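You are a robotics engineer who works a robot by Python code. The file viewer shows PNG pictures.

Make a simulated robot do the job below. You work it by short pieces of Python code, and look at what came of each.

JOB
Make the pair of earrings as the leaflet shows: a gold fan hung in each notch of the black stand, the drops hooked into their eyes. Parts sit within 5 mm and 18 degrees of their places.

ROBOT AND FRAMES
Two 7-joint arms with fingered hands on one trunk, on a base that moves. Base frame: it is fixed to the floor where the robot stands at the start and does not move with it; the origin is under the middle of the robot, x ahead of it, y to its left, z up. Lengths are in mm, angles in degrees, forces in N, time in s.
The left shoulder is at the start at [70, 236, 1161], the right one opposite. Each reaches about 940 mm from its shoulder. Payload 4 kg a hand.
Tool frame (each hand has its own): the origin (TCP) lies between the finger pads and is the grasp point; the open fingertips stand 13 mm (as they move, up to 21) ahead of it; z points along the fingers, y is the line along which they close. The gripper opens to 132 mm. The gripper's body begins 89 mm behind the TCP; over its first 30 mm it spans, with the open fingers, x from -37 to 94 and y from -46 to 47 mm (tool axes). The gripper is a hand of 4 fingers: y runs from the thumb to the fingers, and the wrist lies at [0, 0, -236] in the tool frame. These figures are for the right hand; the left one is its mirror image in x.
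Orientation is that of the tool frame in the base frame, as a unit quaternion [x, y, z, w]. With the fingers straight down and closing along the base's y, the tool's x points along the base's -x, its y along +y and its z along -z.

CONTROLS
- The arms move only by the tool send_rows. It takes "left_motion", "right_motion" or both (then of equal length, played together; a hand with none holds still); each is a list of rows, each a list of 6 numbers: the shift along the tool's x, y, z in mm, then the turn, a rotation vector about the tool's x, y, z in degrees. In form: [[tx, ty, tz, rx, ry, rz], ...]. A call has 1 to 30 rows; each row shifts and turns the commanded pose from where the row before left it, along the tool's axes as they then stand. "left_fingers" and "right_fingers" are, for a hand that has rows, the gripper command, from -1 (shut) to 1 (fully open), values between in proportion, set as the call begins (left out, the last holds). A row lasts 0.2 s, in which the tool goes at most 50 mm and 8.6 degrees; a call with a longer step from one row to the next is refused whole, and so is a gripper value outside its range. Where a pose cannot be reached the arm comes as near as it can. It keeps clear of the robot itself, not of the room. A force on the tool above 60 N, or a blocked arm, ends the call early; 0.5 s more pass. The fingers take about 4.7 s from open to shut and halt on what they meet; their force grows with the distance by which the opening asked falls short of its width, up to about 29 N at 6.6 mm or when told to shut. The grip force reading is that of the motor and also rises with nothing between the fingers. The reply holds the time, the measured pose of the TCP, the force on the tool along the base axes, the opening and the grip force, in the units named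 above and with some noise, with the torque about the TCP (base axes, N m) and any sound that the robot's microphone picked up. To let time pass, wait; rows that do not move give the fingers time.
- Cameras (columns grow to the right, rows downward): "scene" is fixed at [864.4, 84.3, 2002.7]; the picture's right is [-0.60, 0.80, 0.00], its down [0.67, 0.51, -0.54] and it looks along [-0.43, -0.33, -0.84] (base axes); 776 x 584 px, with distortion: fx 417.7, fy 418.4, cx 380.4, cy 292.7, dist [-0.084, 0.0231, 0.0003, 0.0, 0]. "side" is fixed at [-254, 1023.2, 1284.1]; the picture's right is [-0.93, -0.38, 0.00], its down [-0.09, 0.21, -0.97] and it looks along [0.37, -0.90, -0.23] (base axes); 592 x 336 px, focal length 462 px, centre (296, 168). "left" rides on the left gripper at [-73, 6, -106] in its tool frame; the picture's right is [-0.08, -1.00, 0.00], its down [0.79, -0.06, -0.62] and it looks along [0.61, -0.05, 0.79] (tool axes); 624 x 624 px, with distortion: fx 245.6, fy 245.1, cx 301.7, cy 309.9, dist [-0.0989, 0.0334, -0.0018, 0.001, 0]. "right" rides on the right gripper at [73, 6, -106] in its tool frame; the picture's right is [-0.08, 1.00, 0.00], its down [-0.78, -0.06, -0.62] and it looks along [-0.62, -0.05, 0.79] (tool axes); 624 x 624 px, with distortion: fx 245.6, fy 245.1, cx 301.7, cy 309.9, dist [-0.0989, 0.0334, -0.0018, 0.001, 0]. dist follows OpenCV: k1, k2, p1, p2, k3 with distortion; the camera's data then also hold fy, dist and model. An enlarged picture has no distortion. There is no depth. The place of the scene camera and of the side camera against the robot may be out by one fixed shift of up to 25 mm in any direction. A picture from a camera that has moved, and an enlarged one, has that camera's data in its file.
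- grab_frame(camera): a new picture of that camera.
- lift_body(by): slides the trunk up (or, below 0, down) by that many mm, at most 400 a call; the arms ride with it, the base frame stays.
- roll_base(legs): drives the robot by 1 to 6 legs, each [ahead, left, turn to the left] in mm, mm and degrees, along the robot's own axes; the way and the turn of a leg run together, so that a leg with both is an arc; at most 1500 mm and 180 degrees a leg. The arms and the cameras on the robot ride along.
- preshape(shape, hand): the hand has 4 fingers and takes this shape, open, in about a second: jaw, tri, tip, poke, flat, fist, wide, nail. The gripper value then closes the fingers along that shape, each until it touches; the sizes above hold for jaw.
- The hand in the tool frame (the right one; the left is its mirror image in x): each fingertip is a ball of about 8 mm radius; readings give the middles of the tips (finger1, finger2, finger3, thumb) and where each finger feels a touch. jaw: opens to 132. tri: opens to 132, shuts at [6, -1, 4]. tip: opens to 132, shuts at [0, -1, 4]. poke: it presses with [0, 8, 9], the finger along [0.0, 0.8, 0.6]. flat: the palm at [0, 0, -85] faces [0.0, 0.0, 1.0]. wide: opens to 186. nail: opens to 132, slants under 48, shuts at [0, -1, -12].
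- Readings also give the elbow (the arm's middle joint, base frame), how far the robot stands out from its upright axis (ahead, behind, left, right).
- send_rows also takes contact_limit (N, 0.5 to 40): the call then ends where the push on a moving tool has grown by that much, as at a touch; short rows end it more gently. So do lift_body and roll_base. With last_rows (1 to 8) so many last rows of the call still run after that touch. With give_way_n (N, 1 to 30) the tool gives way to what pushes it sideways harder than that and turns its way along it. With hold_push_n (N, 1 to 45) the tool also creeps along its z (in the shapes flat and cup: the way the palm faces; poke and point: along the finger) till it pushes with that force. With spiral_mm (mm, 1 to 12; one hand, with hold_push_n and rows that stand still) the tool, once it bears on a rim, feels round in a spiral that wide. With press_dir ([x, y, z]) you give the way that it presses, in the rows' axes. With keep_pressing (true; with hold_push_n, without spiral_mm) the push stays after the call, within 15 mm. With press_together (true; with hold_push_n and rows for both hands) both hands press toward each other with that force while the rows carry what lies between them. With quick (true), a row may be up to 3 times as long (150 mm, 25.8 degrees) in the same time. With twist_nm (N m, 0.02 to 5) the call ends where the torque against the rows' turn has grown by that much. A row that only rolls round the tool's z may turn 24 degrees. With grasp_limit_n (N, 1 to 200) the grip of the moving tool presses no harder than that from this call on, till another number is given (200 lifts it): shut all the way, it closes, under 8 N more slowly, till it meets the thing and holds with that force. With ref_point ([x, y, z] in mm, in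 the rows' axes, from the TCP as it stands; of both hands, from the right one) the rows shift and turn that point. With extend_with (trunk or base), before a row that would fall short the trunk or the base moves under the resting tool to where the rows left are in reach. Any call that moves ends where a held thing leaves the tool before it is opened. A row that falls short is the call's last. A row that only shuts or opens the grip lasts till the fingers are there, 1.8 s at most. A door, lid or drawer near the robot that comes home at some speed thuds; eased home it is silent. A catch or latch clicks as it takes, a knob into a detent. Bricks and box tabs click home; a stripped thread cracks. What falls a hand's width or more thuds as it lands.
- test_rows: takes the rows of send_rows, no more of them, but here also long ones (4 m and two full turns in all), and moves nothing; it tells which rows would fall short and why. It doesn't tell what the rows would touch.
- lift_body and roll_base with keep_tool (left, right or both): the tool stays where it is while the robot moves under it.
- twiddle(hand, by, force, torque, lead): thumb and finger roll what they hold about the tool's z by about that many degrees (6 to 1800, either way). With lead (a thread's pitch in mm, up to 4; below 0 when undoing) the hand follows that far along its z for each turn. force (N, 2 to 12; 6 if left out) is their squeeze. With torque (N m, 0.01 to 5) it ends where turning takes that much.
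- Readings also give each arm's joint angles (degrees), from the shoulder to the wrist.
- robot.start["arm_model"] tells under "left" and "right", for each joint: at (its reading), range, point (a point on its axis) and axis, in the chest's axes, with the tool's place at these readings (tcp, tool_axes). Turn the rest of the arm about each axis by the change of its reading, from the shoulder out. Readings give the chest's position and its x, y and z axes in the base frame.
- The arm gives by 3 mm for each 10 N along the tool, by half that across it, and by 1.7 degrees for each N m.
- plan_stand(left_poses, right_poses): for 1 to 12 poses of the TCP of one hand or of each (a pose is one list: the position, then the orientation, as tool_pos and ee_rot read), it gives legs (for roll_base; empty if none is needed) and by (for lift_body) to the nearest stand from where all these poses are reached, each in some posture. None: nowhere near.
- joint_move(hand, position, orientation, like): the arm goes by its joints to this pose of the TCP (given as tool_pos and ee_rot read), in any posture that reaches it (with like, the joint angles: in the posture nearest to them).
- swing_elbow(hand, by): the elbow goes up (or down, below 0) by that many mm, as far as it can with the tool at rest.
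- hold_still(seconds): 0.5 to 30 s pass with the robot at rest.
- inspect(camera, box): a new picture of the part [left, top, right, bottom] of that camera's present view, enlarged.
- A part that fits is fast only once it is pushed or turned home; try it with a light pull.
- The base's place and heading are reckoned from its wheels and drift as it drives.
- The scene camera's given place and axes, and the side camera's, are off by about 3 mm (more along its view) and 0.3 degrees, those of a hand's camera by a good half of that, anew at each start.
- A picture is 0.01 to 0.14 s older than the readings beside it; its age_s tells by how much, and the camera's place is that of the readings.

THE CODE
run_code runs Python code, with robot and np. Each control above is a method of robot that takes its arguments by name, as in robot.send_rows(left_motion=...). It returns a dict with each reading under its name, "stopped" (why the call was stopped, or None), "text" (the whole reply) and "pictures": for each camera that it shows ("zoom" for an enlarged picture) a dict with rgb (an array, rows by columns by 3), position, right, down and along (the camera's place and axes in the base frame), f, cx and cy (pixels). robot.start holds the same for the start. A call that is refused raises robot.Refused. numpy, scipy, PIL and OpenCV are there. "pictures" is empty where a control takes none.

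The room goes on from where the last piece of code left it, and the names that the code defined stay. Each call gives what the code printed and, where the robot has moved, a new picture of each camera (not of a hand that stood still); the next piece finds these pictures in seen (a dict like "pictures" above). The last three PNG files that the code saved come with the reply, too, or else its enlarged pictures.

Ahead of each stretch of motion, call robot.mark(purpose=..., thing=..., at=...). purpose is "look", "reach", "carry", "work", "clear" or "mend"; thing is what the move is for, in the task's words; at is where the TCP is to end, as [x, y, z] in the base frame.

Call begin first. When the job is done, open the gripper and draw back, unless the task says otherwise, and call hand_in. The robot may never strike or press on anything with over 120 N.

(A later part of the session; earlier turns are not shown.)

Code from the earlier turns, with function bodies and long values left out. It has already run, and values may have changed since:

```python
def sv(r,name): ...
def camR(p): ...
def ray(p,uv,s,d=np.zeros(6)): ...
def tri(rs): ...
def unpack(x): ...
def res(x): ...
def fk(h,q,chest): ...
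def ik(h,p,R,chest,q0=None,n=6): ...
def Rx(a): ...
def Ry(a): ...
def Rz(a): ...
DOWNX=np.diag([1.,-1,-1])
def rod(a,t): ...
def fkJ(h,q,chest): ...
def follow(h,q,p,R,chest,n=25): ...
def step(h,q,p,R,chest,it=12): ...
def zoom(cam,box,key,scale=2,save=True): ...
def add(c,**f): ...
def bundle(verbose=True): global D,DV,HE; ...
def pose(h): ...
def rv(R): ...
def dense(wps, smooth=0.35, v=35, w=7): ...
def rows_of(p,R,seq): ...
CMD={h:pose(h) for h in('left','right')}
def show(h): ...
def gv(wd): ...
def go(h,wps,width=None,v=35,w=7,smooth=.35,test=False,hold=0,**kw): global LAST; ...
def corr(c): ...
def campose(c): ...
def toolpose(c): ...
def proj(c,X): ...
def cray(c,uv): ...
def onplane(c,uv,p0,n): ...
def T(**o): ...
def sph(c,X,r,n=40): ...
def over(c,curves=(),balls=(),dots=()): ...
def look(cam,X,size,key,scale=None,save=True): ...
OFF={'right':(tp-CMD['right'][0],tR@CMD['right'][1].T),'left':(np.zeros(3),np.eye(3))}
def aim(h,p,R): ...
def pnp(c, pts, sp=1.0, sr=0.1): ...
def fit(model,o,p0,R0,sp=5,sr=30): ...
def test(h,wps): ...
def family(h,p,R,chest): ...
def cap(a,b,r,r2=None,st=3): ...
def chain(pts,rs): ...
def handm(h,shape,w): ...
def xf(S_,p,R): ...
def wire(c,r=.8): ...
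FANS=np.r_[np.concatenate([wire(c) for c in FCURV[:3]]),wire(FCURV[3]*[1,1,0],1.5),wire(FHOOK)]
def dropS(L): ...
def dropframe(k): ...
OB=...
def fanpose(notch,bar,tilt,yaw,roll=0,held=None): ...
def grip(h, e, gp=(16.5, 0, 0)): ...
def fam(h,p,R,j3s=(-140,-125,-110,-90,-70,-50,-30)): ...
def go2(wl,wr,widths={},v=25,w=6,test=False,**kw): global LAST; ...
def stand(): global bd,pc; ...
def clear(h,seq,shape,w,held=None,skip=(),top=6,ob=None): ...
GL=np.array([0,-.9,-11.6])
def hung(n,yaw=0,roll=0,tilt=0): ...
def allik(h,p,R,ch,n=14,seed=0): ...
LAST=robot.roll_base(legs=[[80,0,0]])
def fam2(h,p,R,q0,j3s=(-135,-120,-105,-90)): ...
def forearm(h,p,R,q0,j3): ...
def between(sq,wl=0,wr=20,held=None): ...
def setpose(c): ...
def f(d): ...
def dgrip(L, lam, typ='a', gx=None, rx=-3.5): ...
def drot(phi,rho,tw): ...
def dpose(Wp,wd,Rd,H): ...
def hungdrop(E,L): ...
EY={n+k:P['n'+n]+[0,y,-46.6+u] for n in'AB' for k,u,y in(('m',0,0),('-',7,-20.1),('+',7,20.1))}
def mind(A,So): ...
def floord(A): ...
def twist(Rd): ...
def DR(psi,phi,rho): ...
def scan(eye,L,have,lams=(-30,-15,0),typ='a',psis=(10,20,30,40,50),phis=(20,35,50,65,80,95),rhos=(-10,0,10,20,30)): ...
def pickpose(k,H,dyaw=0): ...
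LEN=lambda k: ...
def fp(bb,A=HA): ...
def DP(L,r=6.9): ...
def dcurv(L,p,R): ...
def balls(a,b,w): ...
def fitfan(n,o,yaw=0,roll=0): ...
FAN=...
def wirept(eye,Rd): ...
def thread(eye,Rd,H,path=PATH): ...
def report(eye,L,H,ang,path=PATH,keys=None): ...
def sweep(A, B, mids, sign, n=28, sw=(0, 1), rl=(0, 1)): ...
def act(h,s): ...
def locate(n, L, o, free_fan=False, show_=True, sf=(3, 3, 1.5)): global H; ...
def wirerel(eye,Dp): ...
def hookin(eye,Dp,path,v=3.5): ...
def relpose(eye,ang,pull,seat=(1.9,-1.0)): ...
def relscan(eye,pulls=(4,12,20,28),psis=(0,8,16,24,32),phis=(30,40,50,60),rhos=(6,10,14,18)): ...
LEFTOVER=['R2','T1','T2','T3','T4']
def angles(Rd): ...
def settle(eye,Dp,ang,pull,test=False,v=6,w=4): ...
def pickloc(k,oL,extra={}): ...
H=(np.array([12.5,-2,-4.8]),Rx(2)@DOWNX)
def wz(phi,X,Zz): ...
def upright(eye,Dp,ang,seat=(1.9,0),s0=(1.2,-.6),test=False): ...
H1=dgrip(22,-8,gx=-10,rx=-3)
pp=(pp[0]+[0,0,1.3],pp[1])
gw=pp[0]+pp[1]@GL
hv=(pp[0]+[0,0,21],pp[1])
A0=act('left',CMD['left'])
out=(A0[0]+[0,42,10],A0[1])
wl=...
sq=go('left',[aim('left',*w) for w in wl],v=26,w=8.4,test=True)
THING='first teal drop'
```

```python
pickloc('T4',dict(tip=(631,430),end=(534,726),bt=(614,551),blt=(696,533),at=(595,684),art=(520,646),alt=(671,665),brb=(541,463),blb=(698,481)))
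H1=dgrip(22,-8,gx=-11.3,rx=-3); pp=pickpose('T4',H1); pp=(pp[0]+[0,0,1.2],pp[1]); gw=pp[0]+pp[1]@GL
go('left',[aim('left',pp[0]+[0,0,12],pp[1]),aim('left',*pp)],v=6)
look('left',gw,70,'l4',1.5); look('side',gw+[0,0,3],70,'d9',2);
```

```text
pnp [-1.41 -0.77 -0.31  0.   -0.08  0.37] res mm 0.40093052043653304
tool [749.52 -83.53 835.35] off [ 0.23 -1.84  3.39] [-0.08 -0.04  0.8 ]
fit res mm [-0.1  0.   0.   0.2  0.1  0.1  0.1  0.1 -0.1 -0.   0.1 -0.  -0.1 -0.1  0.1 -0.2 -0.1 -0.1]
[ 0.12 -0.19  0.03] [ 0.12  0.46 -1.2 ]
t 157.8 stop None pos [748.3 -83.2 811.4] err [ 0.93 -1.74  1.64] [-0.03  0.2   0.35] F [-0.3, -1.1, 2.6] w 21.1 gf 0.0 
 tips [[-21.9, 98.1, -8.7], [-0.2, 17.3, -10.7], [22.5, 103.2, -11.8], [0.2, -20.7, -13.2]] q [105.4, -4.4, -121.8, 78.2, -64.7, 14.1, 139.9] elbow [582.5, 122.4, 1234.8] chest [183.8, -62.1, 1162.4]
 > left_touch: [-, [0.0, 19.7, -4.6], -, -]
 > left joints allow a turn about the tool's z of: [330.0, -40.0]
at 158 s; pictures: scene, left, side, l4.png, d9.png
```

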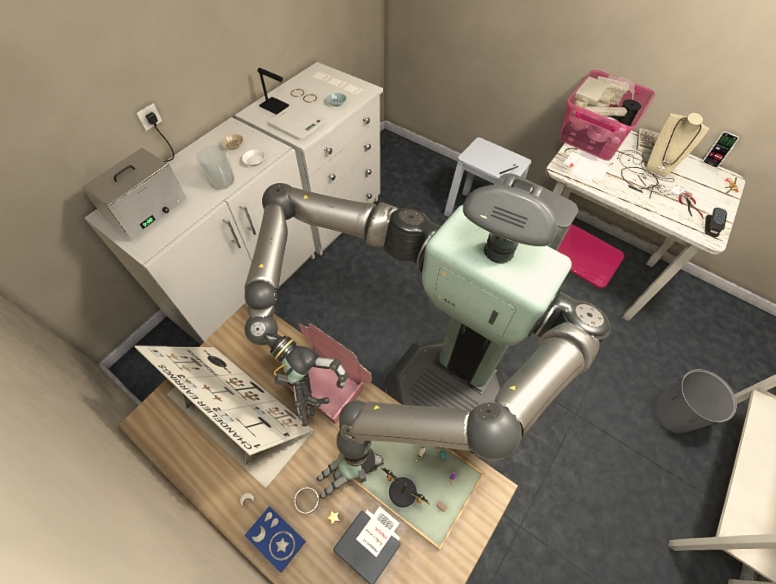

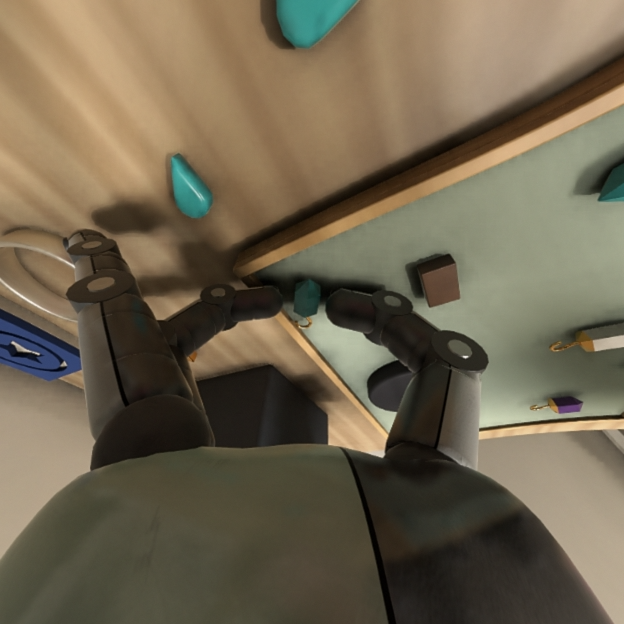

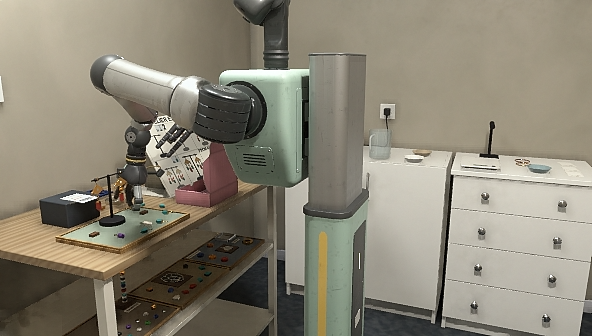

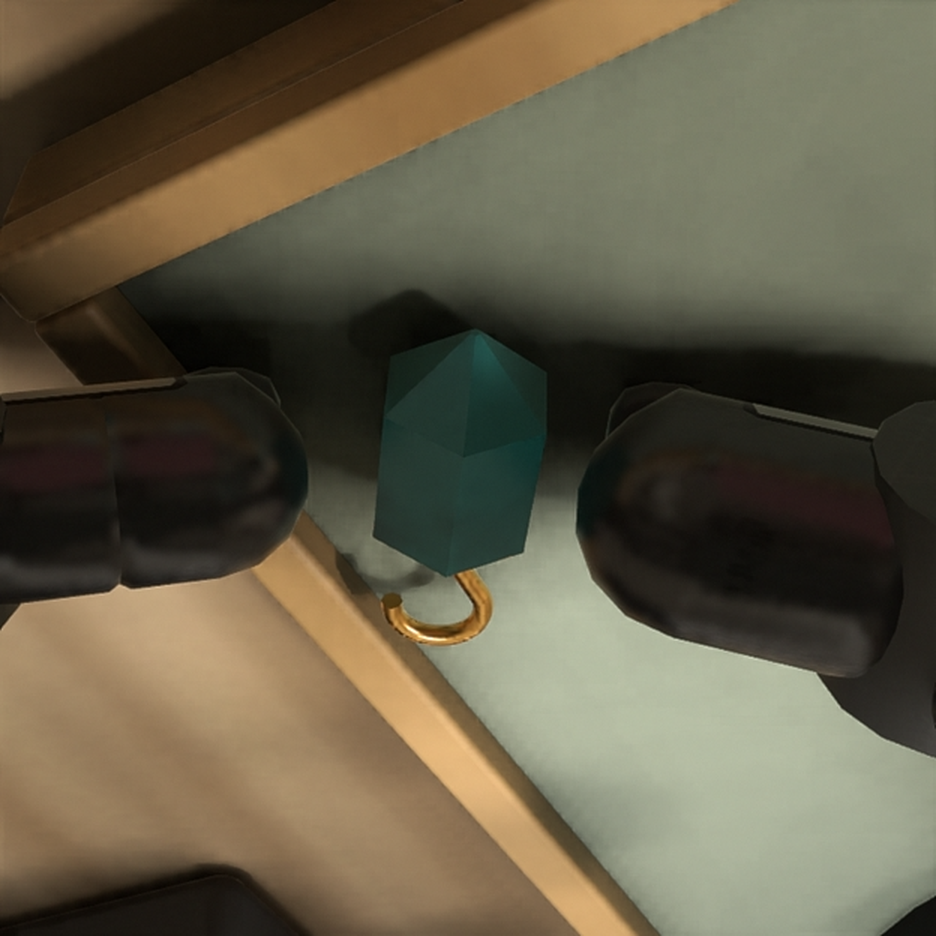

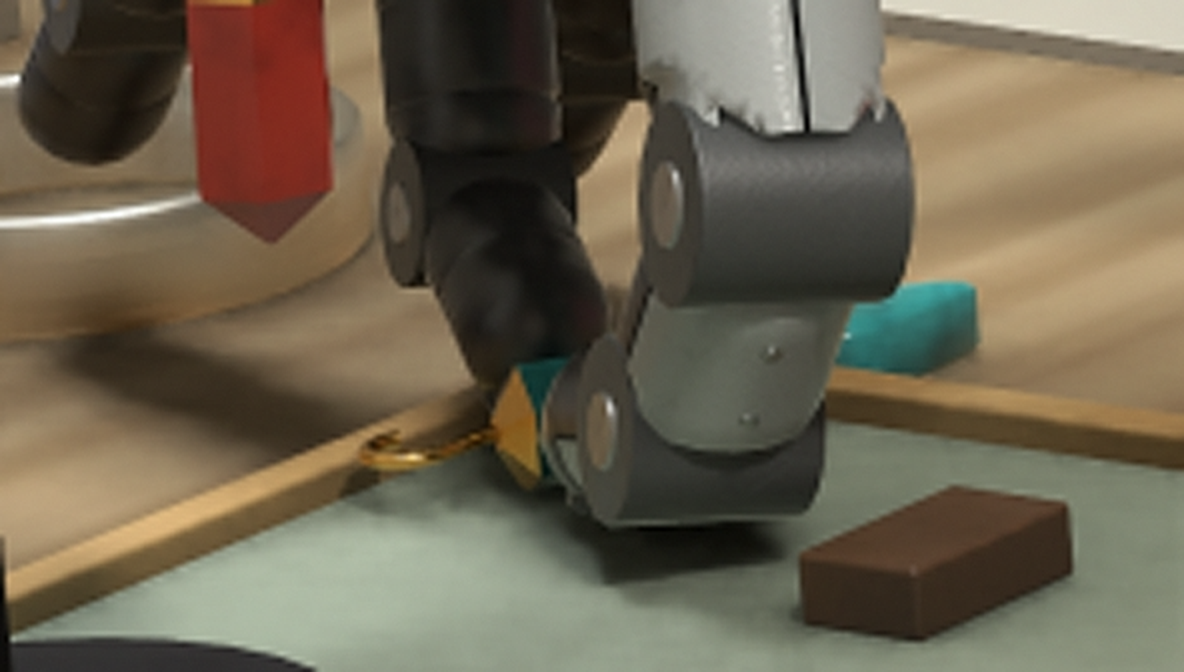

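```python
c0=CMD['left']
go('left',[(c0[0]+[0,0,.2],c0[1])],width=0,hold=4,grasp_limit_n=3)
if 6<LAST['left_grip_width']<10:
    robot.mark(purpose='carry',thing=THING,at=[700.,0.,905.]); go('left',[(c0[0]+[0,0,10],c0[1])],v=6)
look('left',gw+[0,0,9],70,'l4',2);
```

```text
t 160.5 stop None pos [750.3 -80.4 809.9] err [ 2.93  1.06 -0.06] [-0.13  0.15  0.34] F [0.3, 1.0, 0.1] w 8.8 gf 3.5 
 tips [[-22.7, 92.1, -3.7], [-0.3, 11.3, -11.8], [23.3, 91.3, -2.9], [-0.2, -14.4, -13.6]] q [105.4, -4.2, -121.8, 78.5, -64.7, 14.0, 139.9] elbow [585.3, 123.8, 1238.4] chest [183.9, -62.1, 1162.3]
 > left_mean force: [0.13, -0.1, 0.59]
 > left_touch: [-, [-0.7, 4.7, -7.7], -, [-0.8, -7.4, -9.5]]
 > right_mean force: [-0.06, -0.07, 0.08]
 > left joints allow a turn about the tool's z of: [330.0, -40.0]
t 161.5 stop None pos [748.7 -81.5 820. ] err [ 1.33 -0.04  0.24] [-0.13  0.15  0.34] F [-0.3, 0.1, 0.8] w 6.7 gf 2.9 
 tips [[-22.9, 90.8, -3.5], [0.0, 10.0, -11.5], [23.3, 91.3, -2.9], [0.7, -14.4, -12.6]] q [107.2, -4.2, -122.4, 79.6, -64.1, 15.4, 140.8] elbow [584.5, 124.3, 1249.7] chest [183.2, -61.1, 1161.2]
 > left_touch: [-, [1.7, 4.6, -4.8], -, [2.5, -7.7, -5.9]]
 > left joints allow a turn about the tool's z of: [330.0, -40.0]
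at 162 s; pictures: scene, left, side, l4.png
```

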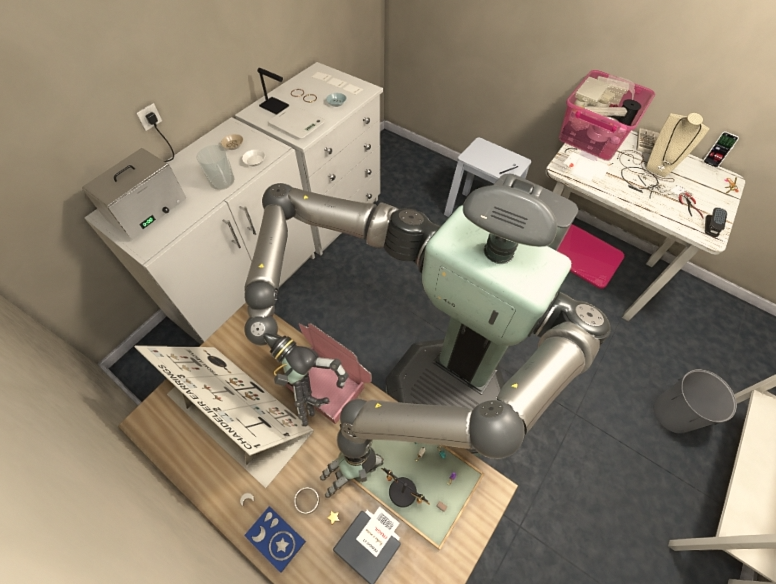

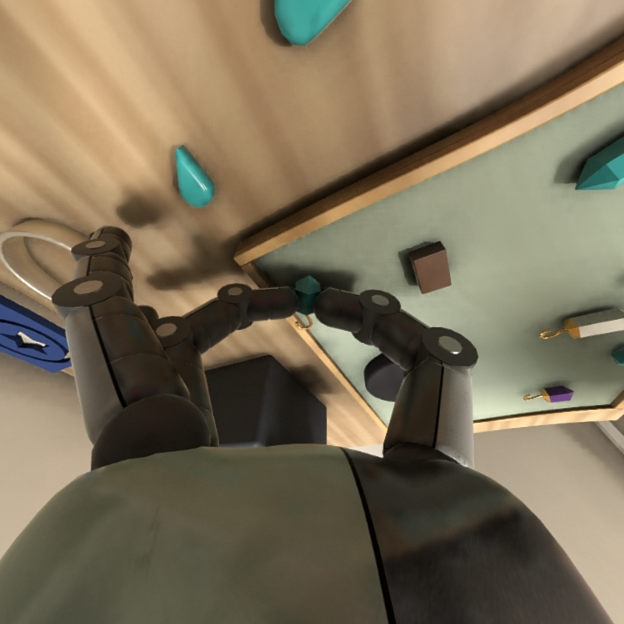

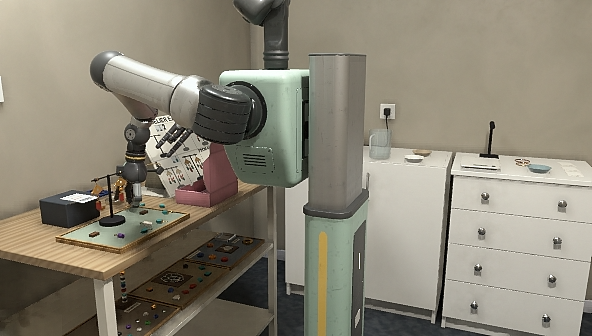

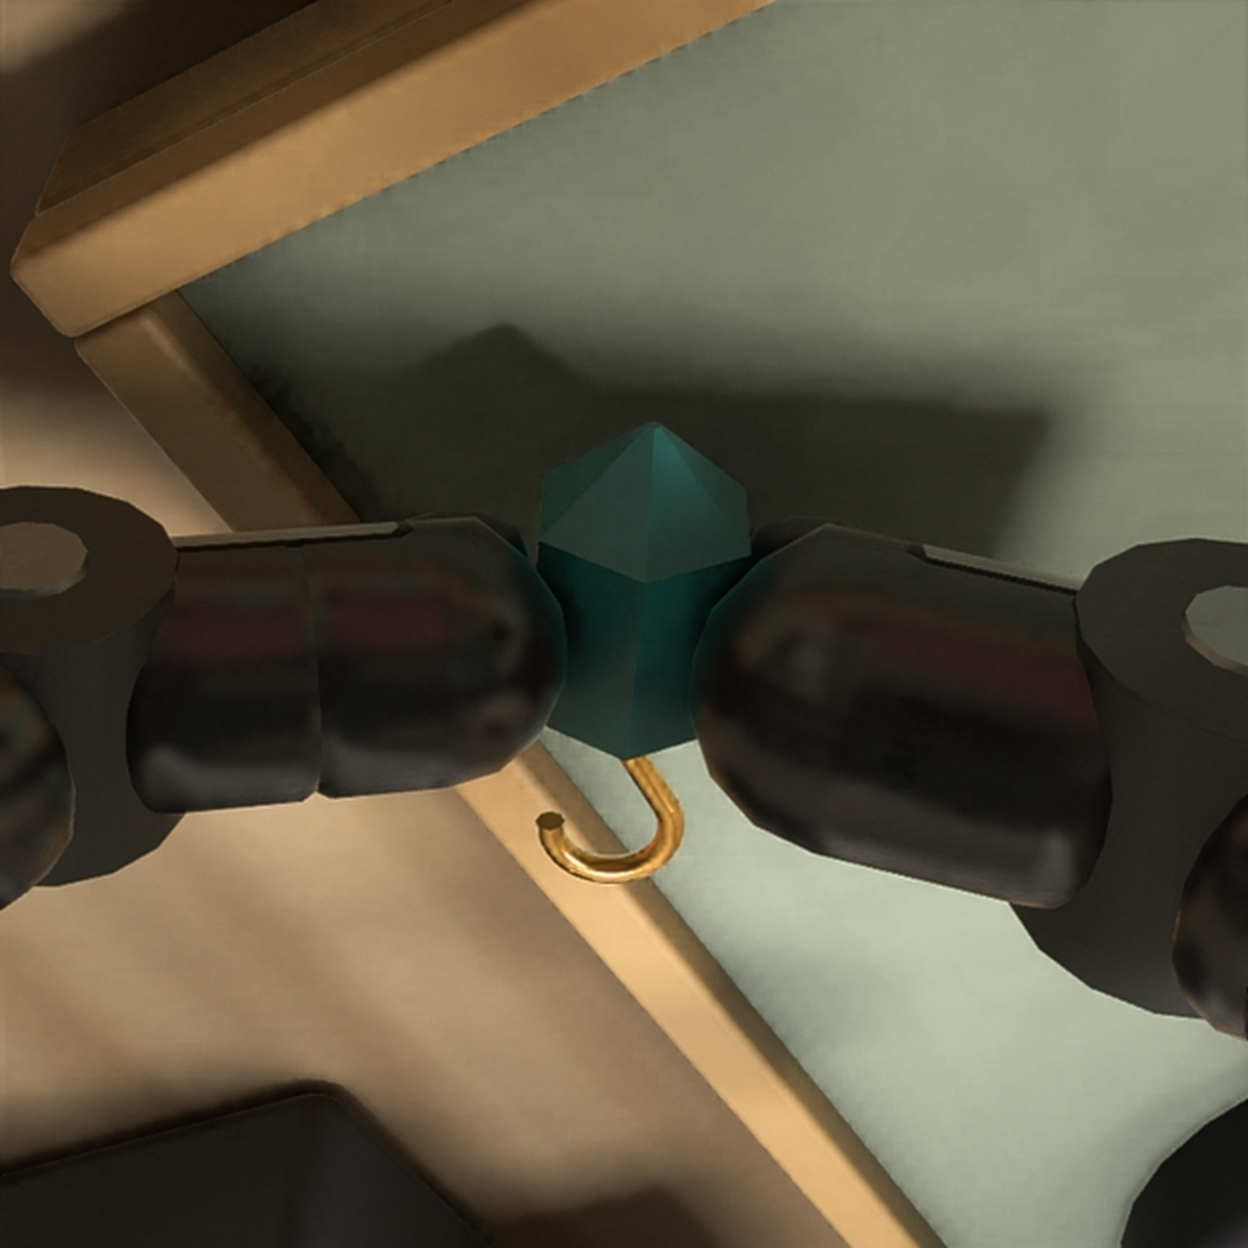

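```python
def fitheld(L,oL):
    global H
    setpose('l4'); a,b=toolpose('l4'); p2,R2=fit(DP(L),{'l4':oL},a+b@[10,-2,-5],b@DOWNX); H=(b.T@(p2-a),b.T@R2); print(H[0],rv(H[1]@DOWNX))
fitheld(22,dict(tip=(655,425),end=(550,821),bt=(645,583),brt=(538,541),blt=(751,556),at=(626,760),brb=(542,481),blb=(746,494)))
OB.pop('T4'); LEFTOVER.remove('T4')
for e in('A+',):
  for psi in(32,38,44):
    for phi,rho in((75,10),(82,4),(82,12),(90,4),(90,12)): report(e,22,H,(psi,phi,rho))
```

```text
fit res mm [-0.   0.2  0.   0.2  0.   0.1  0.1  0.  -0.1  0.1 -0.  -0.1  0.1 -0.3 -0.1 -0.2]
[10.07 -1.85 -4.01] [ 1.   -1.3   0.02]
(32, 75, 10) twist [40. 75.] own 1.1 [('thumb-post', 1.9), ('fing-hungA', 7.8), ('web-post', 10.4), ('thumb-base', 12.3)]
(32, 82, 4) twist [35. 82.] own 1.1 [('thumb-post', 6.7), ('fing-hungA', 7.3), ('thumb-base', 8.3), ('thumb-hungAm', 10.4)]
(32, 82, 12) twist [42. 82.] own 1.1 [('fing-hungA', 6.7), ('thumb-post', 6.9), ('thumb-hungA', 12.6), ('splay-post', 13.9)]
(32, 90, 4) twist [36. 90.] own 1.1 [('fing-hungA', 6.3), ('splay-bar', 9.9), ('thumb-hungAm', 11.0), ('thumb-base', 11.8)]
(32, 90, 12) twist [44. 90.] own 1.1 [('fing-hungA', 5.6), ('fing-bar', 9.8), ('splay-bar', 10.6), ('splay-post', 10.9)]
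(38, 75, 10) twist [46. 75.] own 0.9 [('thumb-post', 4.2), ('fing-hungA', 7.1), ('thumb-hungAm', 12.0), ('thumb-hungA', 12.6)]
(38, 82, 4) twist [41. 82.] own 0.9 [('fing-hungA', 6.8), ('thumb-base', 9.0), ('thumb-post', 9.0), ('thumb-hungAm', 9.1)]
(38, 82, 12) twist [48. 82.] own 0.9 [('fing-hungA', 6.1), ('thumb-post', 9.1), ('thumb-hungA', 12.5), ('thumb-hungAm', 12.8)]
(38, 90, 4) twist [42. 90.] own 0.9 [('fing-hungA', 5.9), ('thumb-hungAm', 9.6), ('thumb-hungA', 12.5), ('thumb-base', 12.7)]
(38, 90, 12) twist [50. 90.] own 0.9 [('fing-hungA', 5.1), ('fing-bar', 9.8), ('splay-post', 12.2), ('thumb-hungA', 12.5)]
(44, 75, 10) twist [52. 75.] own 0.6 [('fing-hungA', 6.3), ('thumb-post', 6.4), ('thumb-hungAm', 10.7), ('fing-hungAm', 12.2)]
(44, 82, 4) twist [47. 82.] own 0.6 [('fing-hungA', 6.1), ('thumb-hungAm', 7.8), ('thumb-base', 9.8), ('thumb-post', 11.2)]
(44, 82, 12) twist [54. 82.] own 0.7 [('fing-hungA', 5.3), ('thumb-post', 11.1), ('thumb-hungAm', 11.5), ('thumb-hungA', 12.4)]
(44, 90, 4) twist [48. 90.] own 0.6 [('fing-hungA', 5.3), ('thumb-hungAm', 8.1), ('thumb-hungA', 12.2), ('fing-bar', 13.1)]
(44, 90, 12) twist [56. 90.] own 0.7 [('fing-hungA', 4.4), ('fing-bar', 9.4), ('thumb-hungAm', 11.5), ('thumb-hungA', 12.2)]
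at 162 s; pictures: none, as the robot has not moved
```

```python
ANG=(29,85,6); RdA=DR(*ANG); report('A+',22,H,ANG); Wp=wirept('A+',RdA)
OFF['left']=(np.array([-1,1,2.]),Rz(.3)); A0=act('left',CMD['left'])
pre=dpose(Wp,(26,-8.5),RdA,H); ap=dpose(Wp,(10,-8),RdA,H); print(pre[0],ap[0])
wl=sweep(A0,pre,[(.16,[745,-105,870]),(.42,[665,-100,900]),(.75,[650,-40,910])],1,rl=(.3,1),sw=(.36,1))+[ap]
sq=go('left',[aim('left',*w) for w in wl],v=20,w=7,test=True); clear('left',[act('left',s) for s in dense([CMD['left']]+sq,v=6)],'nail',8,held=xf(dropS(22),*H),top=12)
```

```text
(29, 85, 6) twist [34. 85.] own 1.2 [('fing-hungA', 7.0), ('thumb-post', 7.8), ('thumb-base', 11.4), ('splay-bar', 11.6)]
[678.04 -11.99 898.5 ] [692.04  -4.46 900.39]
swing 86 roll 24
21 every row is in reach
left fingertips at the last pose, as now bent (base frame): [[669.0, -24.0, 987.0], [688.0, 3.0, 910.0], [710.0, -2.0, 991.0], [689.0, 7.0, 886.0]]
45 [('held-hungA', 6.9, 44), ('held-floor', 7.2, 0), ('thumb-floor', 12.4, 0), ('held-hungAm', 12.4, 44), ('fing-floor', 13.3, 0), ('fing-rim', 13.5, 0), ('thumb-base', 13.7, 44), ('held-rim', 15.3, 0), ('palm-hungA', 15.6, 0), ('thumb-hungAm', 16.8, 44), ('splay-floor', 19.3, 0), ('fing-hungA', 19.4, 44)]
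at 162 s; pictures: scene, side
```

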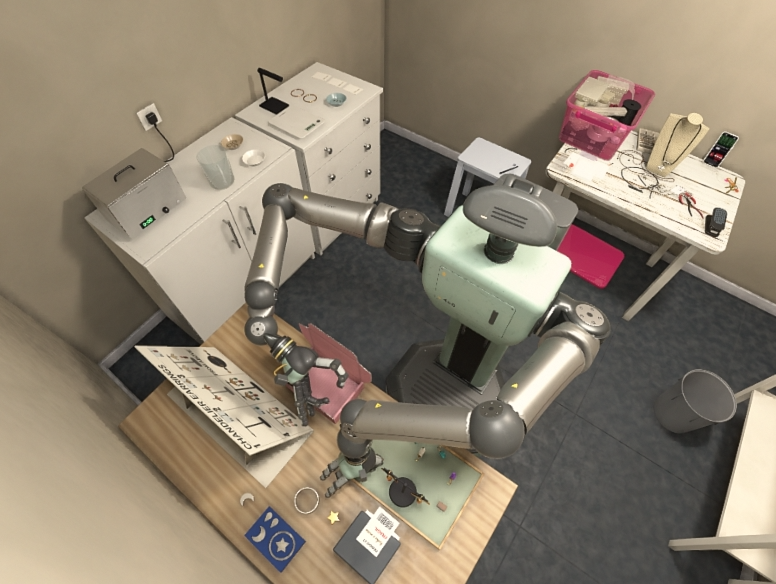

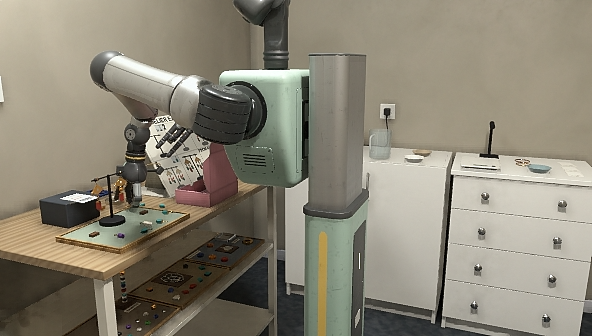

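```python
robot.mark(purpose='carry',thing=THING,at=[float(v) for v in ap[0].round()])
go('left',[aim('left',*w) for w in wl],v=20,w=7)
look('left',Wp+[-8,-5,8],80,'l4',2); look('right',Wp+[-10,0,0],80,'r12',2); look('scene',Wp+[-10,-5,0],70,'s6',1.5);
```

```text
t 166.8 stop None pos [694.8  -5.6 898. ] err [ 1.76 -0.14 -0.39] [-0.   -0.17  0.26] F [-0.6, 0.6, -1.0] w 6.5 gf 2.6 
 tips [[-22.9, 90.8, -3.5], [0.0, 10.0, -11.5], [23.3, 91.3, -2.9], [0.3, -14.0, -13.3]] q [74.0, 61.2, -120.7, 119.8, 29.4, 5.3, 56.4] elbow [430.6, 467.5, 1093.6] chest [182.7, -60.2, 1161.9]
 > left_touch: [-, [0.4, 3.4, -4.8], -, [1.1, -6.2, -5.7]]
 > left joints allow a turn about the tool's z of: [230.0, -120.0]
at 167 s; pictures: scene, left, side, l4.png, r12.png, s6.png
```

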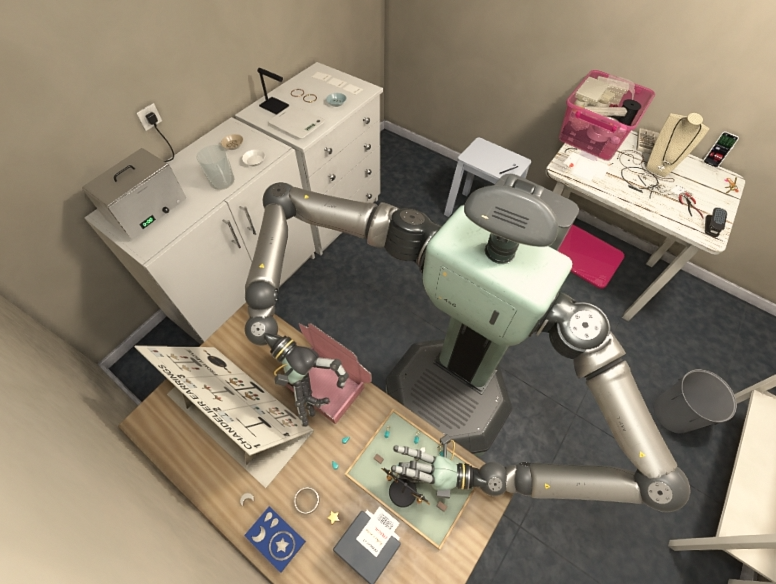

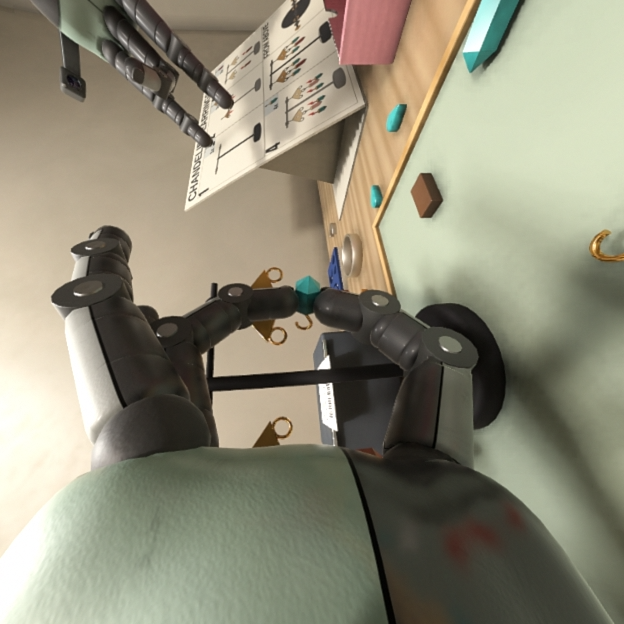

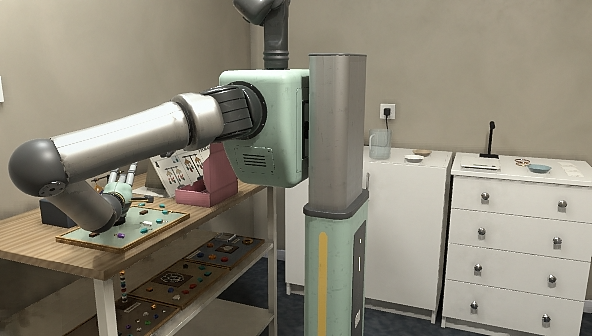

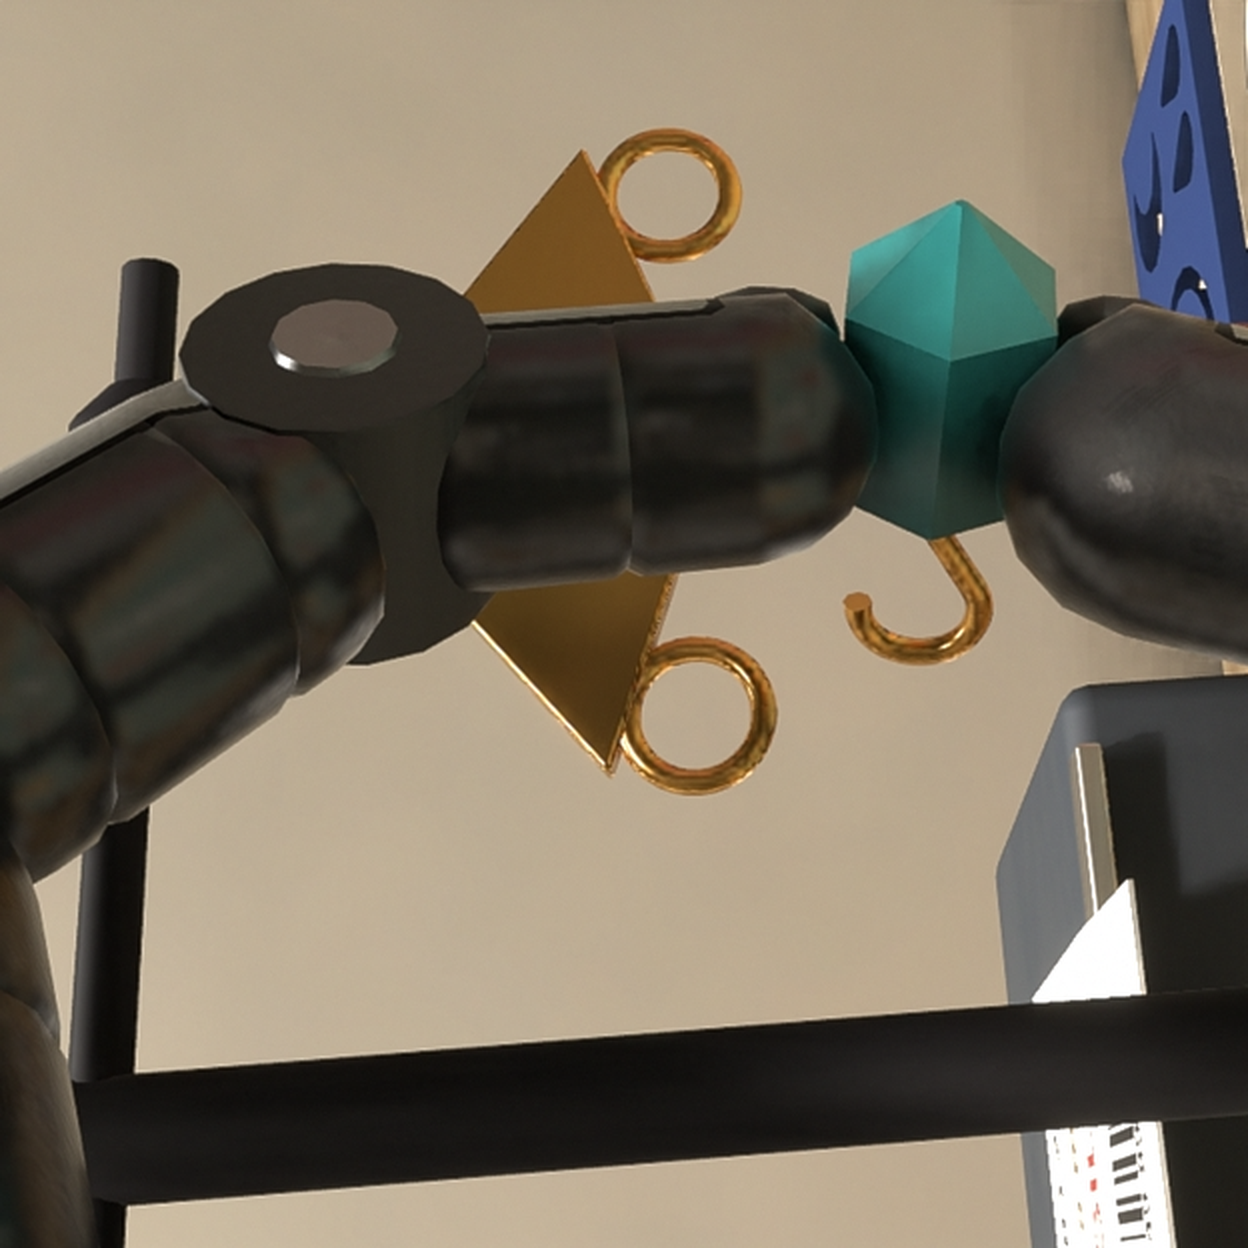

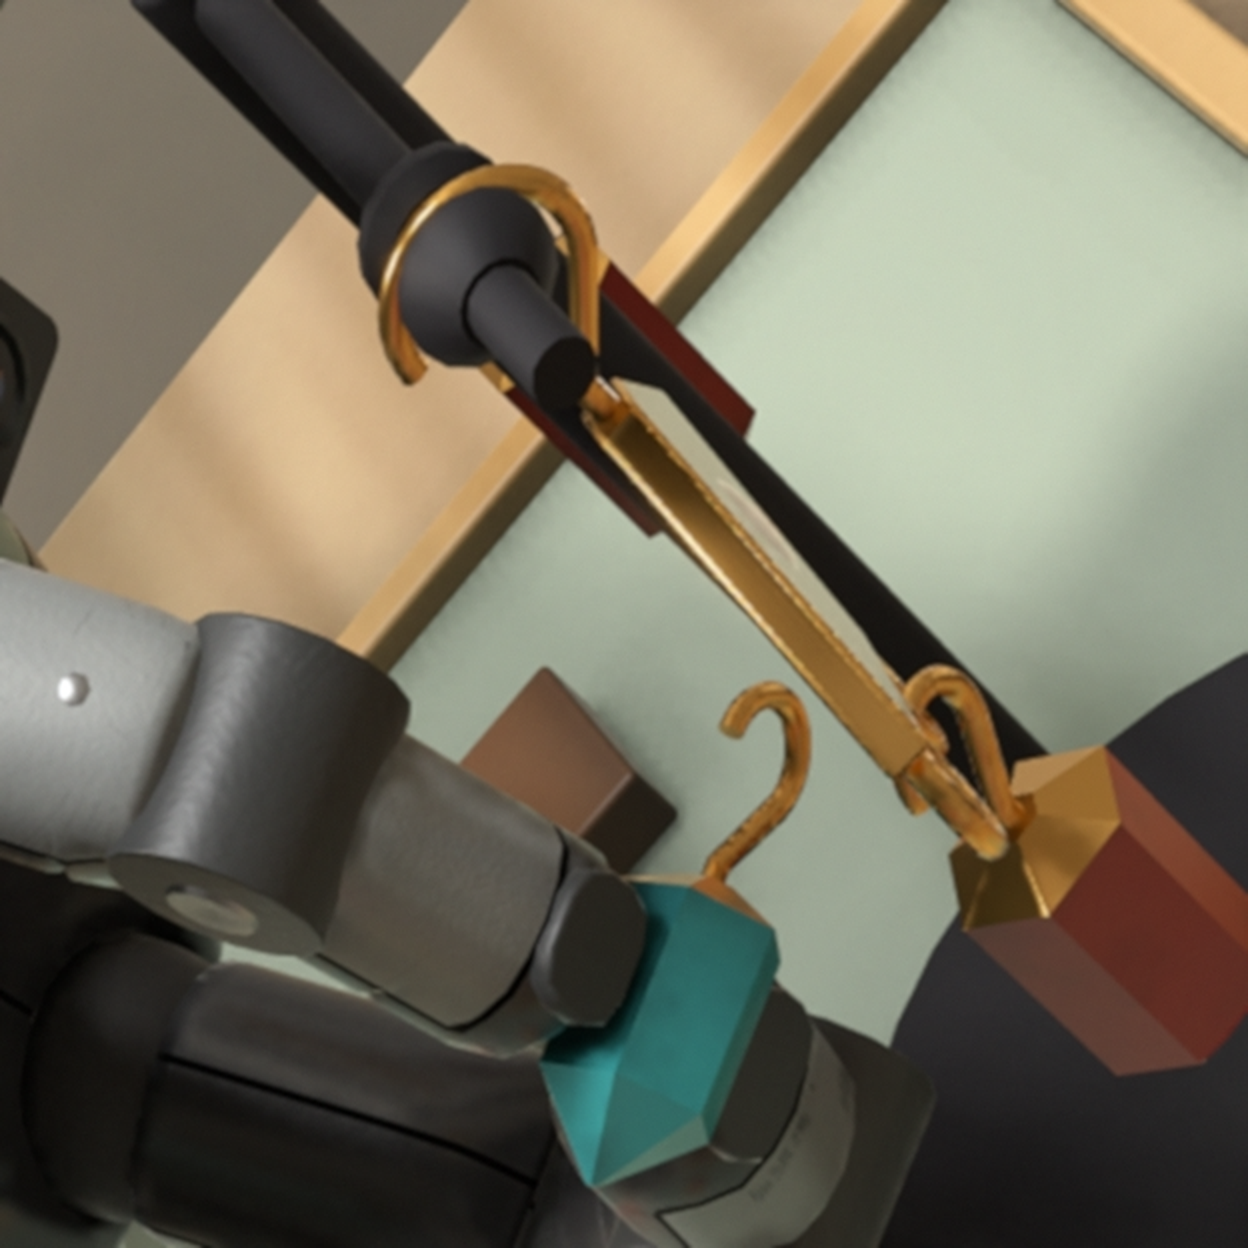

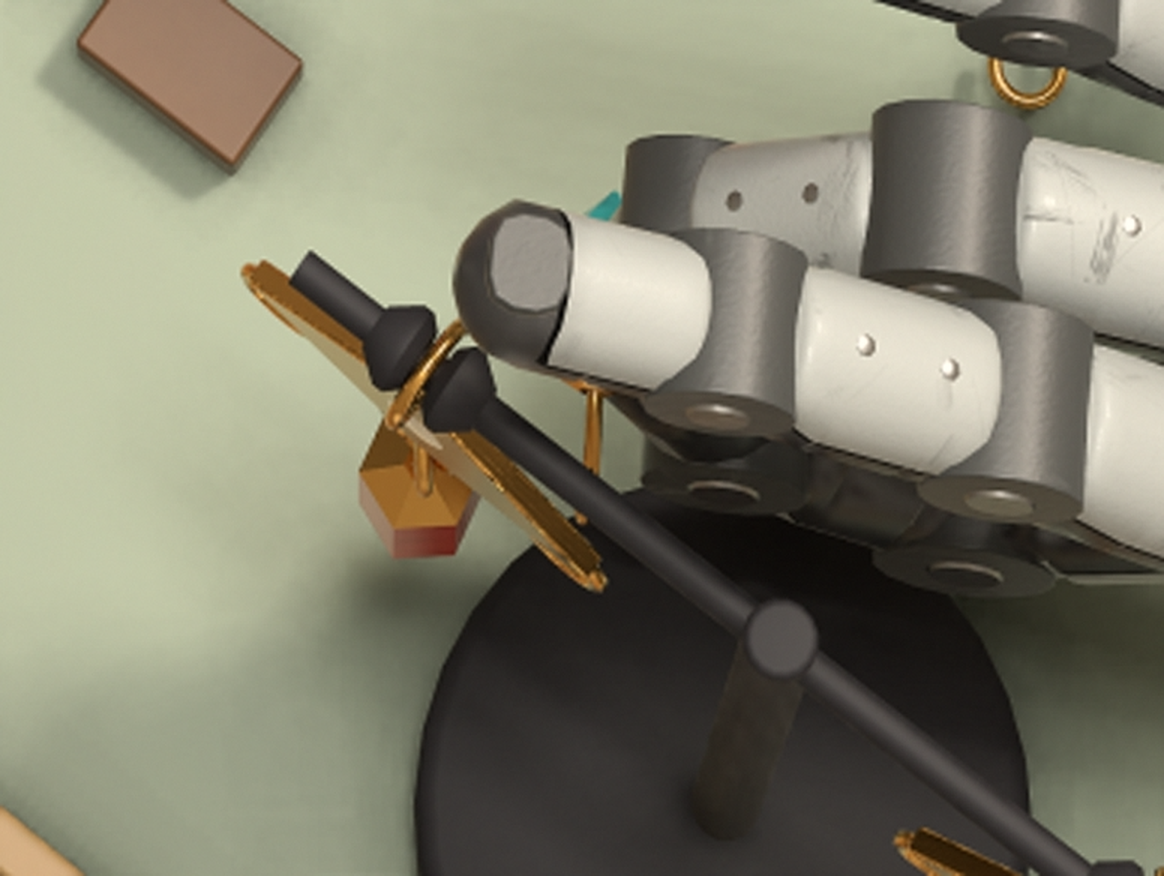

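```python
o={'l4':dict(f_r0=(670,195),f_r2=(697,716),f_c0=(583,150),f_c2=(609,773),endA=(150,267),d_tip=(961,202),d_end=(856,602),d_bt=(950,362),d_brt=(845,319),d_blt=(1057,336),d_at=(931,540),d_brb=(851,254),d_blb=(1055,268)),
   'r12':dict(endA=(564,371),nA=(459,254),f_c0=(893,779),f_c0b=(927,741),d_end=(731,731),d_tip=(594,1185),d_brt=(541,1062),d_brb=(621,1072),d_bd=(702,1114),d_ad=(773,928),d_arb=(692,885)),
   's6':dict(post=(782,637),f_e0=(243,268),f_e2=(604,587),d_top=(580,517),d_neck=(595,398))}
Dp=locate('A',22,o,show_=False); print(wirerel('A+',Dp),angles(Dp[1]))
relscan('A+',pulls=(8,16,22),psis=(16,24,32),phis=(50,60,70),rhos=(0,5,10))
```

```text
res [('s6:d_neck', np.float64(0.6)), ('l4:f_c2', np.float64(0.51)), ('s6:f_e0', np.float64(0.4)), ('s6:d_top', np.float64(0.38))] 
 x [ 0.  -0.3 -0.9 -0.2  0.   0.5  1.3 -0.5  0.1 -0.6  0.1 -0.7 -0.4 -2.6 -0.8 -0.2  0.2  0.7  0.4  2.  -1.7  0.1  0.1  0. ]
H [ 9.51 -1.72 -4.81] [ 2.27 -0.8  -0.02] OFF [-0.75 -0.17  0.97] fan [-0.12  0.27 -2.98]
[11.47 -9.42  0.12] [30.28 85.26  7.15]
pull 8 psi 16 [(-14, 0, 16), (-6, -10, 22), (2, -10, 23)]
pull 8 psi 24 [(-10, -10, 29), (-3, -10, 30), (5, -10, 31)]
pull 8 psi 32 [(-7, -10, 37), (0, -10, 38), (8, -10, 39)]
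pull 16 psi 16 [(-7, -10, 21), (0, -10, 22), (8, -10, 23)]
pull 16 psi 24 [(-4, -10, 29), (3, -10, 30), (9, -5, 28)]
pull 16 psi 32 [(-1, -10, 37), (6, -10, 38), (9, 0, 32)]
pull 22 psi 16 [(-3, -10, 21), (5, -10, 22), (9, 0, 16)]
pull 22 psi 24 [(0, -10, 29), (8, -10, 30), (9, 0, 24)]
pull 22 psi 32 [(3, -10, 37), (9, 0, 32), (9, 0, 32)]
at 167 s; pictures: none, as the robot has not moved
```

```python
Dp=hookin('A+',Dp,[(-3.6,-7.8),(-4.4,-3.6),(-1.9,-1),(1.4,-.4)])
look('left',Wp+[-4,0,4],50,'l4',1.5); look('right',Wp+[-6,0,3],50,'r12',1.5);
```

```text
own 0.6
t 168.8 stop None pos [703.1  -0.5 907.7] err [ 1.48  1.23 -0.45] [-0.08 -0.21  0.43] F [0.9, -0.1, -0.4] w 6.4 gf 3.3 
 tips [[-22.9, 90.8, -3.5], [0.0, 10.0, -11.5], [23.3, 91.3, -2.9], [0.1, -14.2, -11.9]] q [75.3, 62.0, -119.5, 119.7, 27.6, 5.6, 58.1] elbow [424.4, 469.5, 1099.6] chest [182.7, -60.2, 1161.9]
 > left_touch: [-, [0.7, 3.8, -5.4], -, [0.7, -7.4, -5.3]]
 > left joints allow a turn about the tool's z of: [230.0, -110.0]
at 169 s; pictures: scene, left, side, l4.png, r12.png
```

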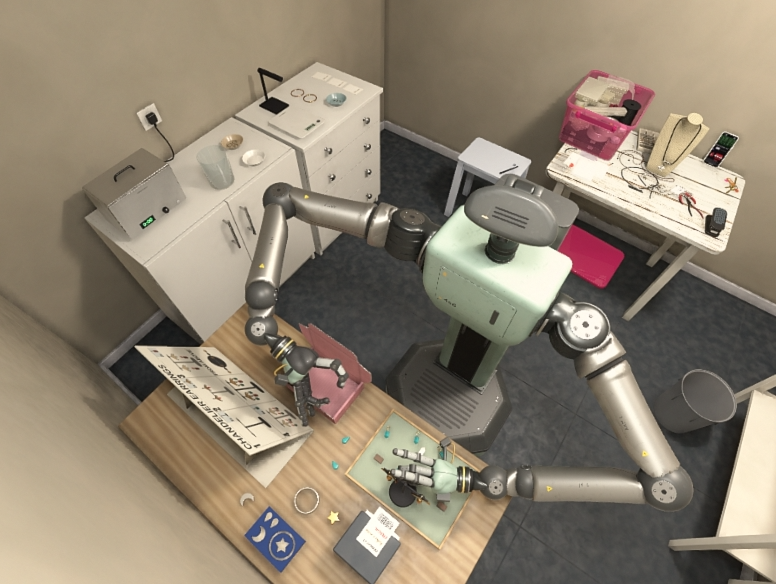

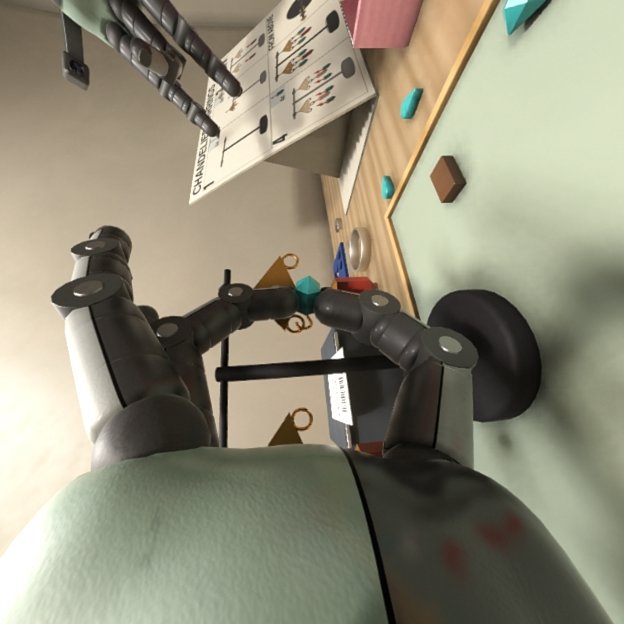

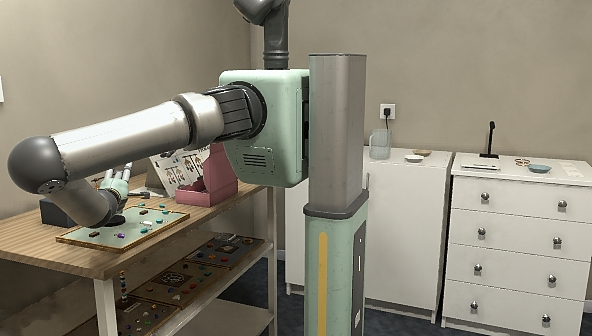

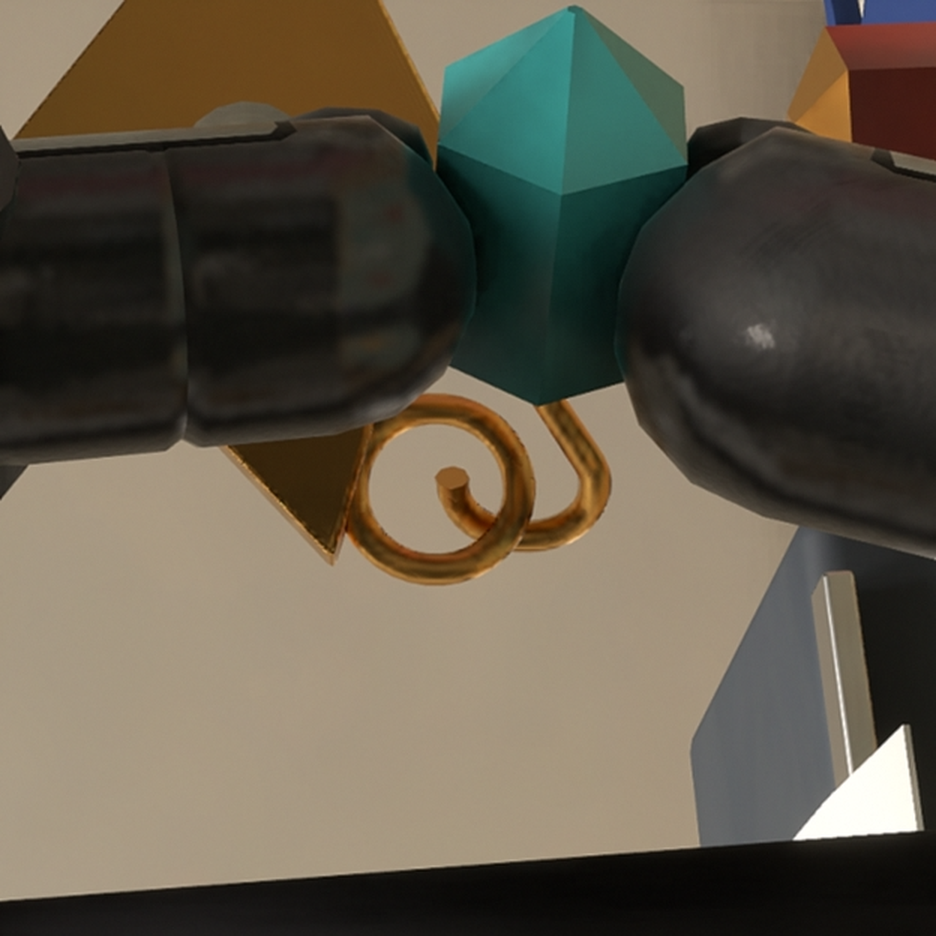

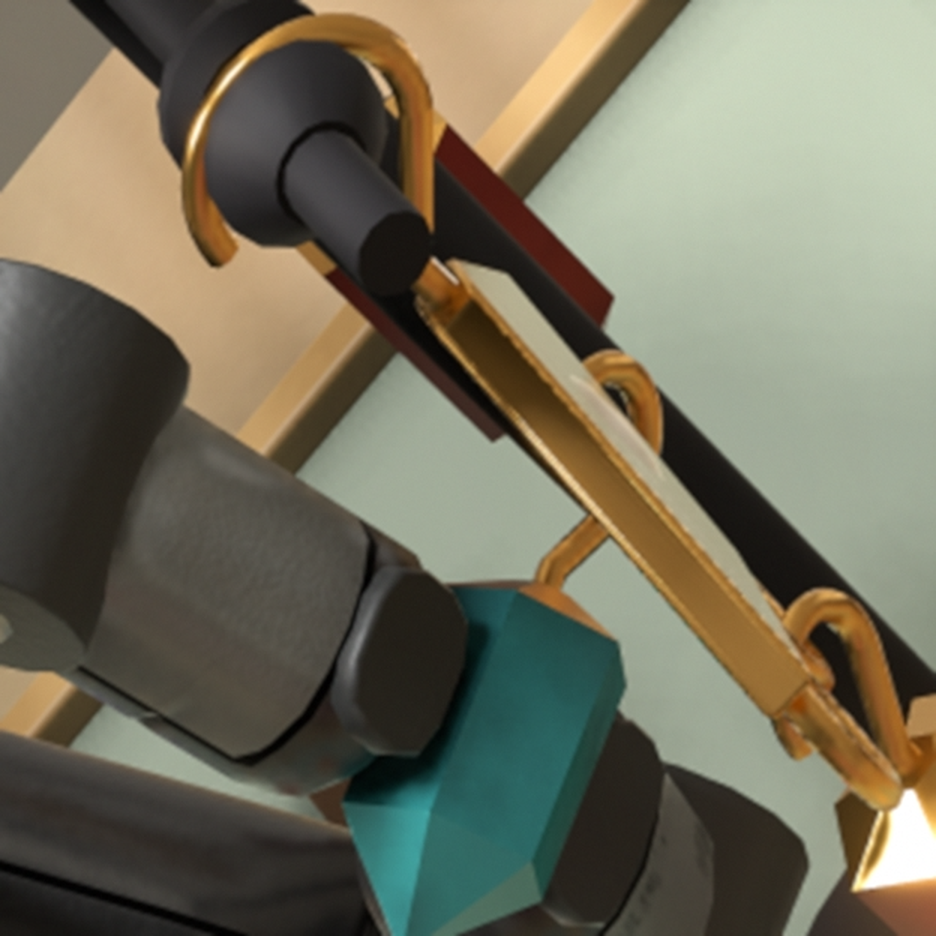

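```python
relscan('A+',pulls=(18,24),psis=(6,10,14),phis=(66,72,78),rhos=(-4,0,4))
settle('A+',Dp,(13,72,0),22,test=True)
```

```text
pull 18 psi 6 [(1, -4, 9), (2, 4, 3), (3, 4, 3)]
pull 18 psi 10 [(3, -4, 13), (5, -4, 13), (4, 4, 7)]
pull 18 psi 14 [(5, -4, 17), (6, -4, 17), (6, 4, 11)]
pull 24 psi 6 [(4, -4, 9), (3, 4, 3), (3, 4, 3)]
pull 24 psi 10 [(7, -4, 13), (5, -4, 13), (5, -4, 13)]
pull 24 psi 14 [(9, -4, 17), (9, -4, 17), (8, -4, 17)]
[30.28 85.26  7.15]
14 [('block-hungB', 6.6, 13), ('thumb-post', 13.6, 13), ('thumb-hungAm', 14.0, 0), ('thumb-base', 14.4, 13), ('fing-bar', 17.7, 0), ('palm-hungB', 18.1, 13)]
at 169 s; pictures: none, as the robot has not moved
```

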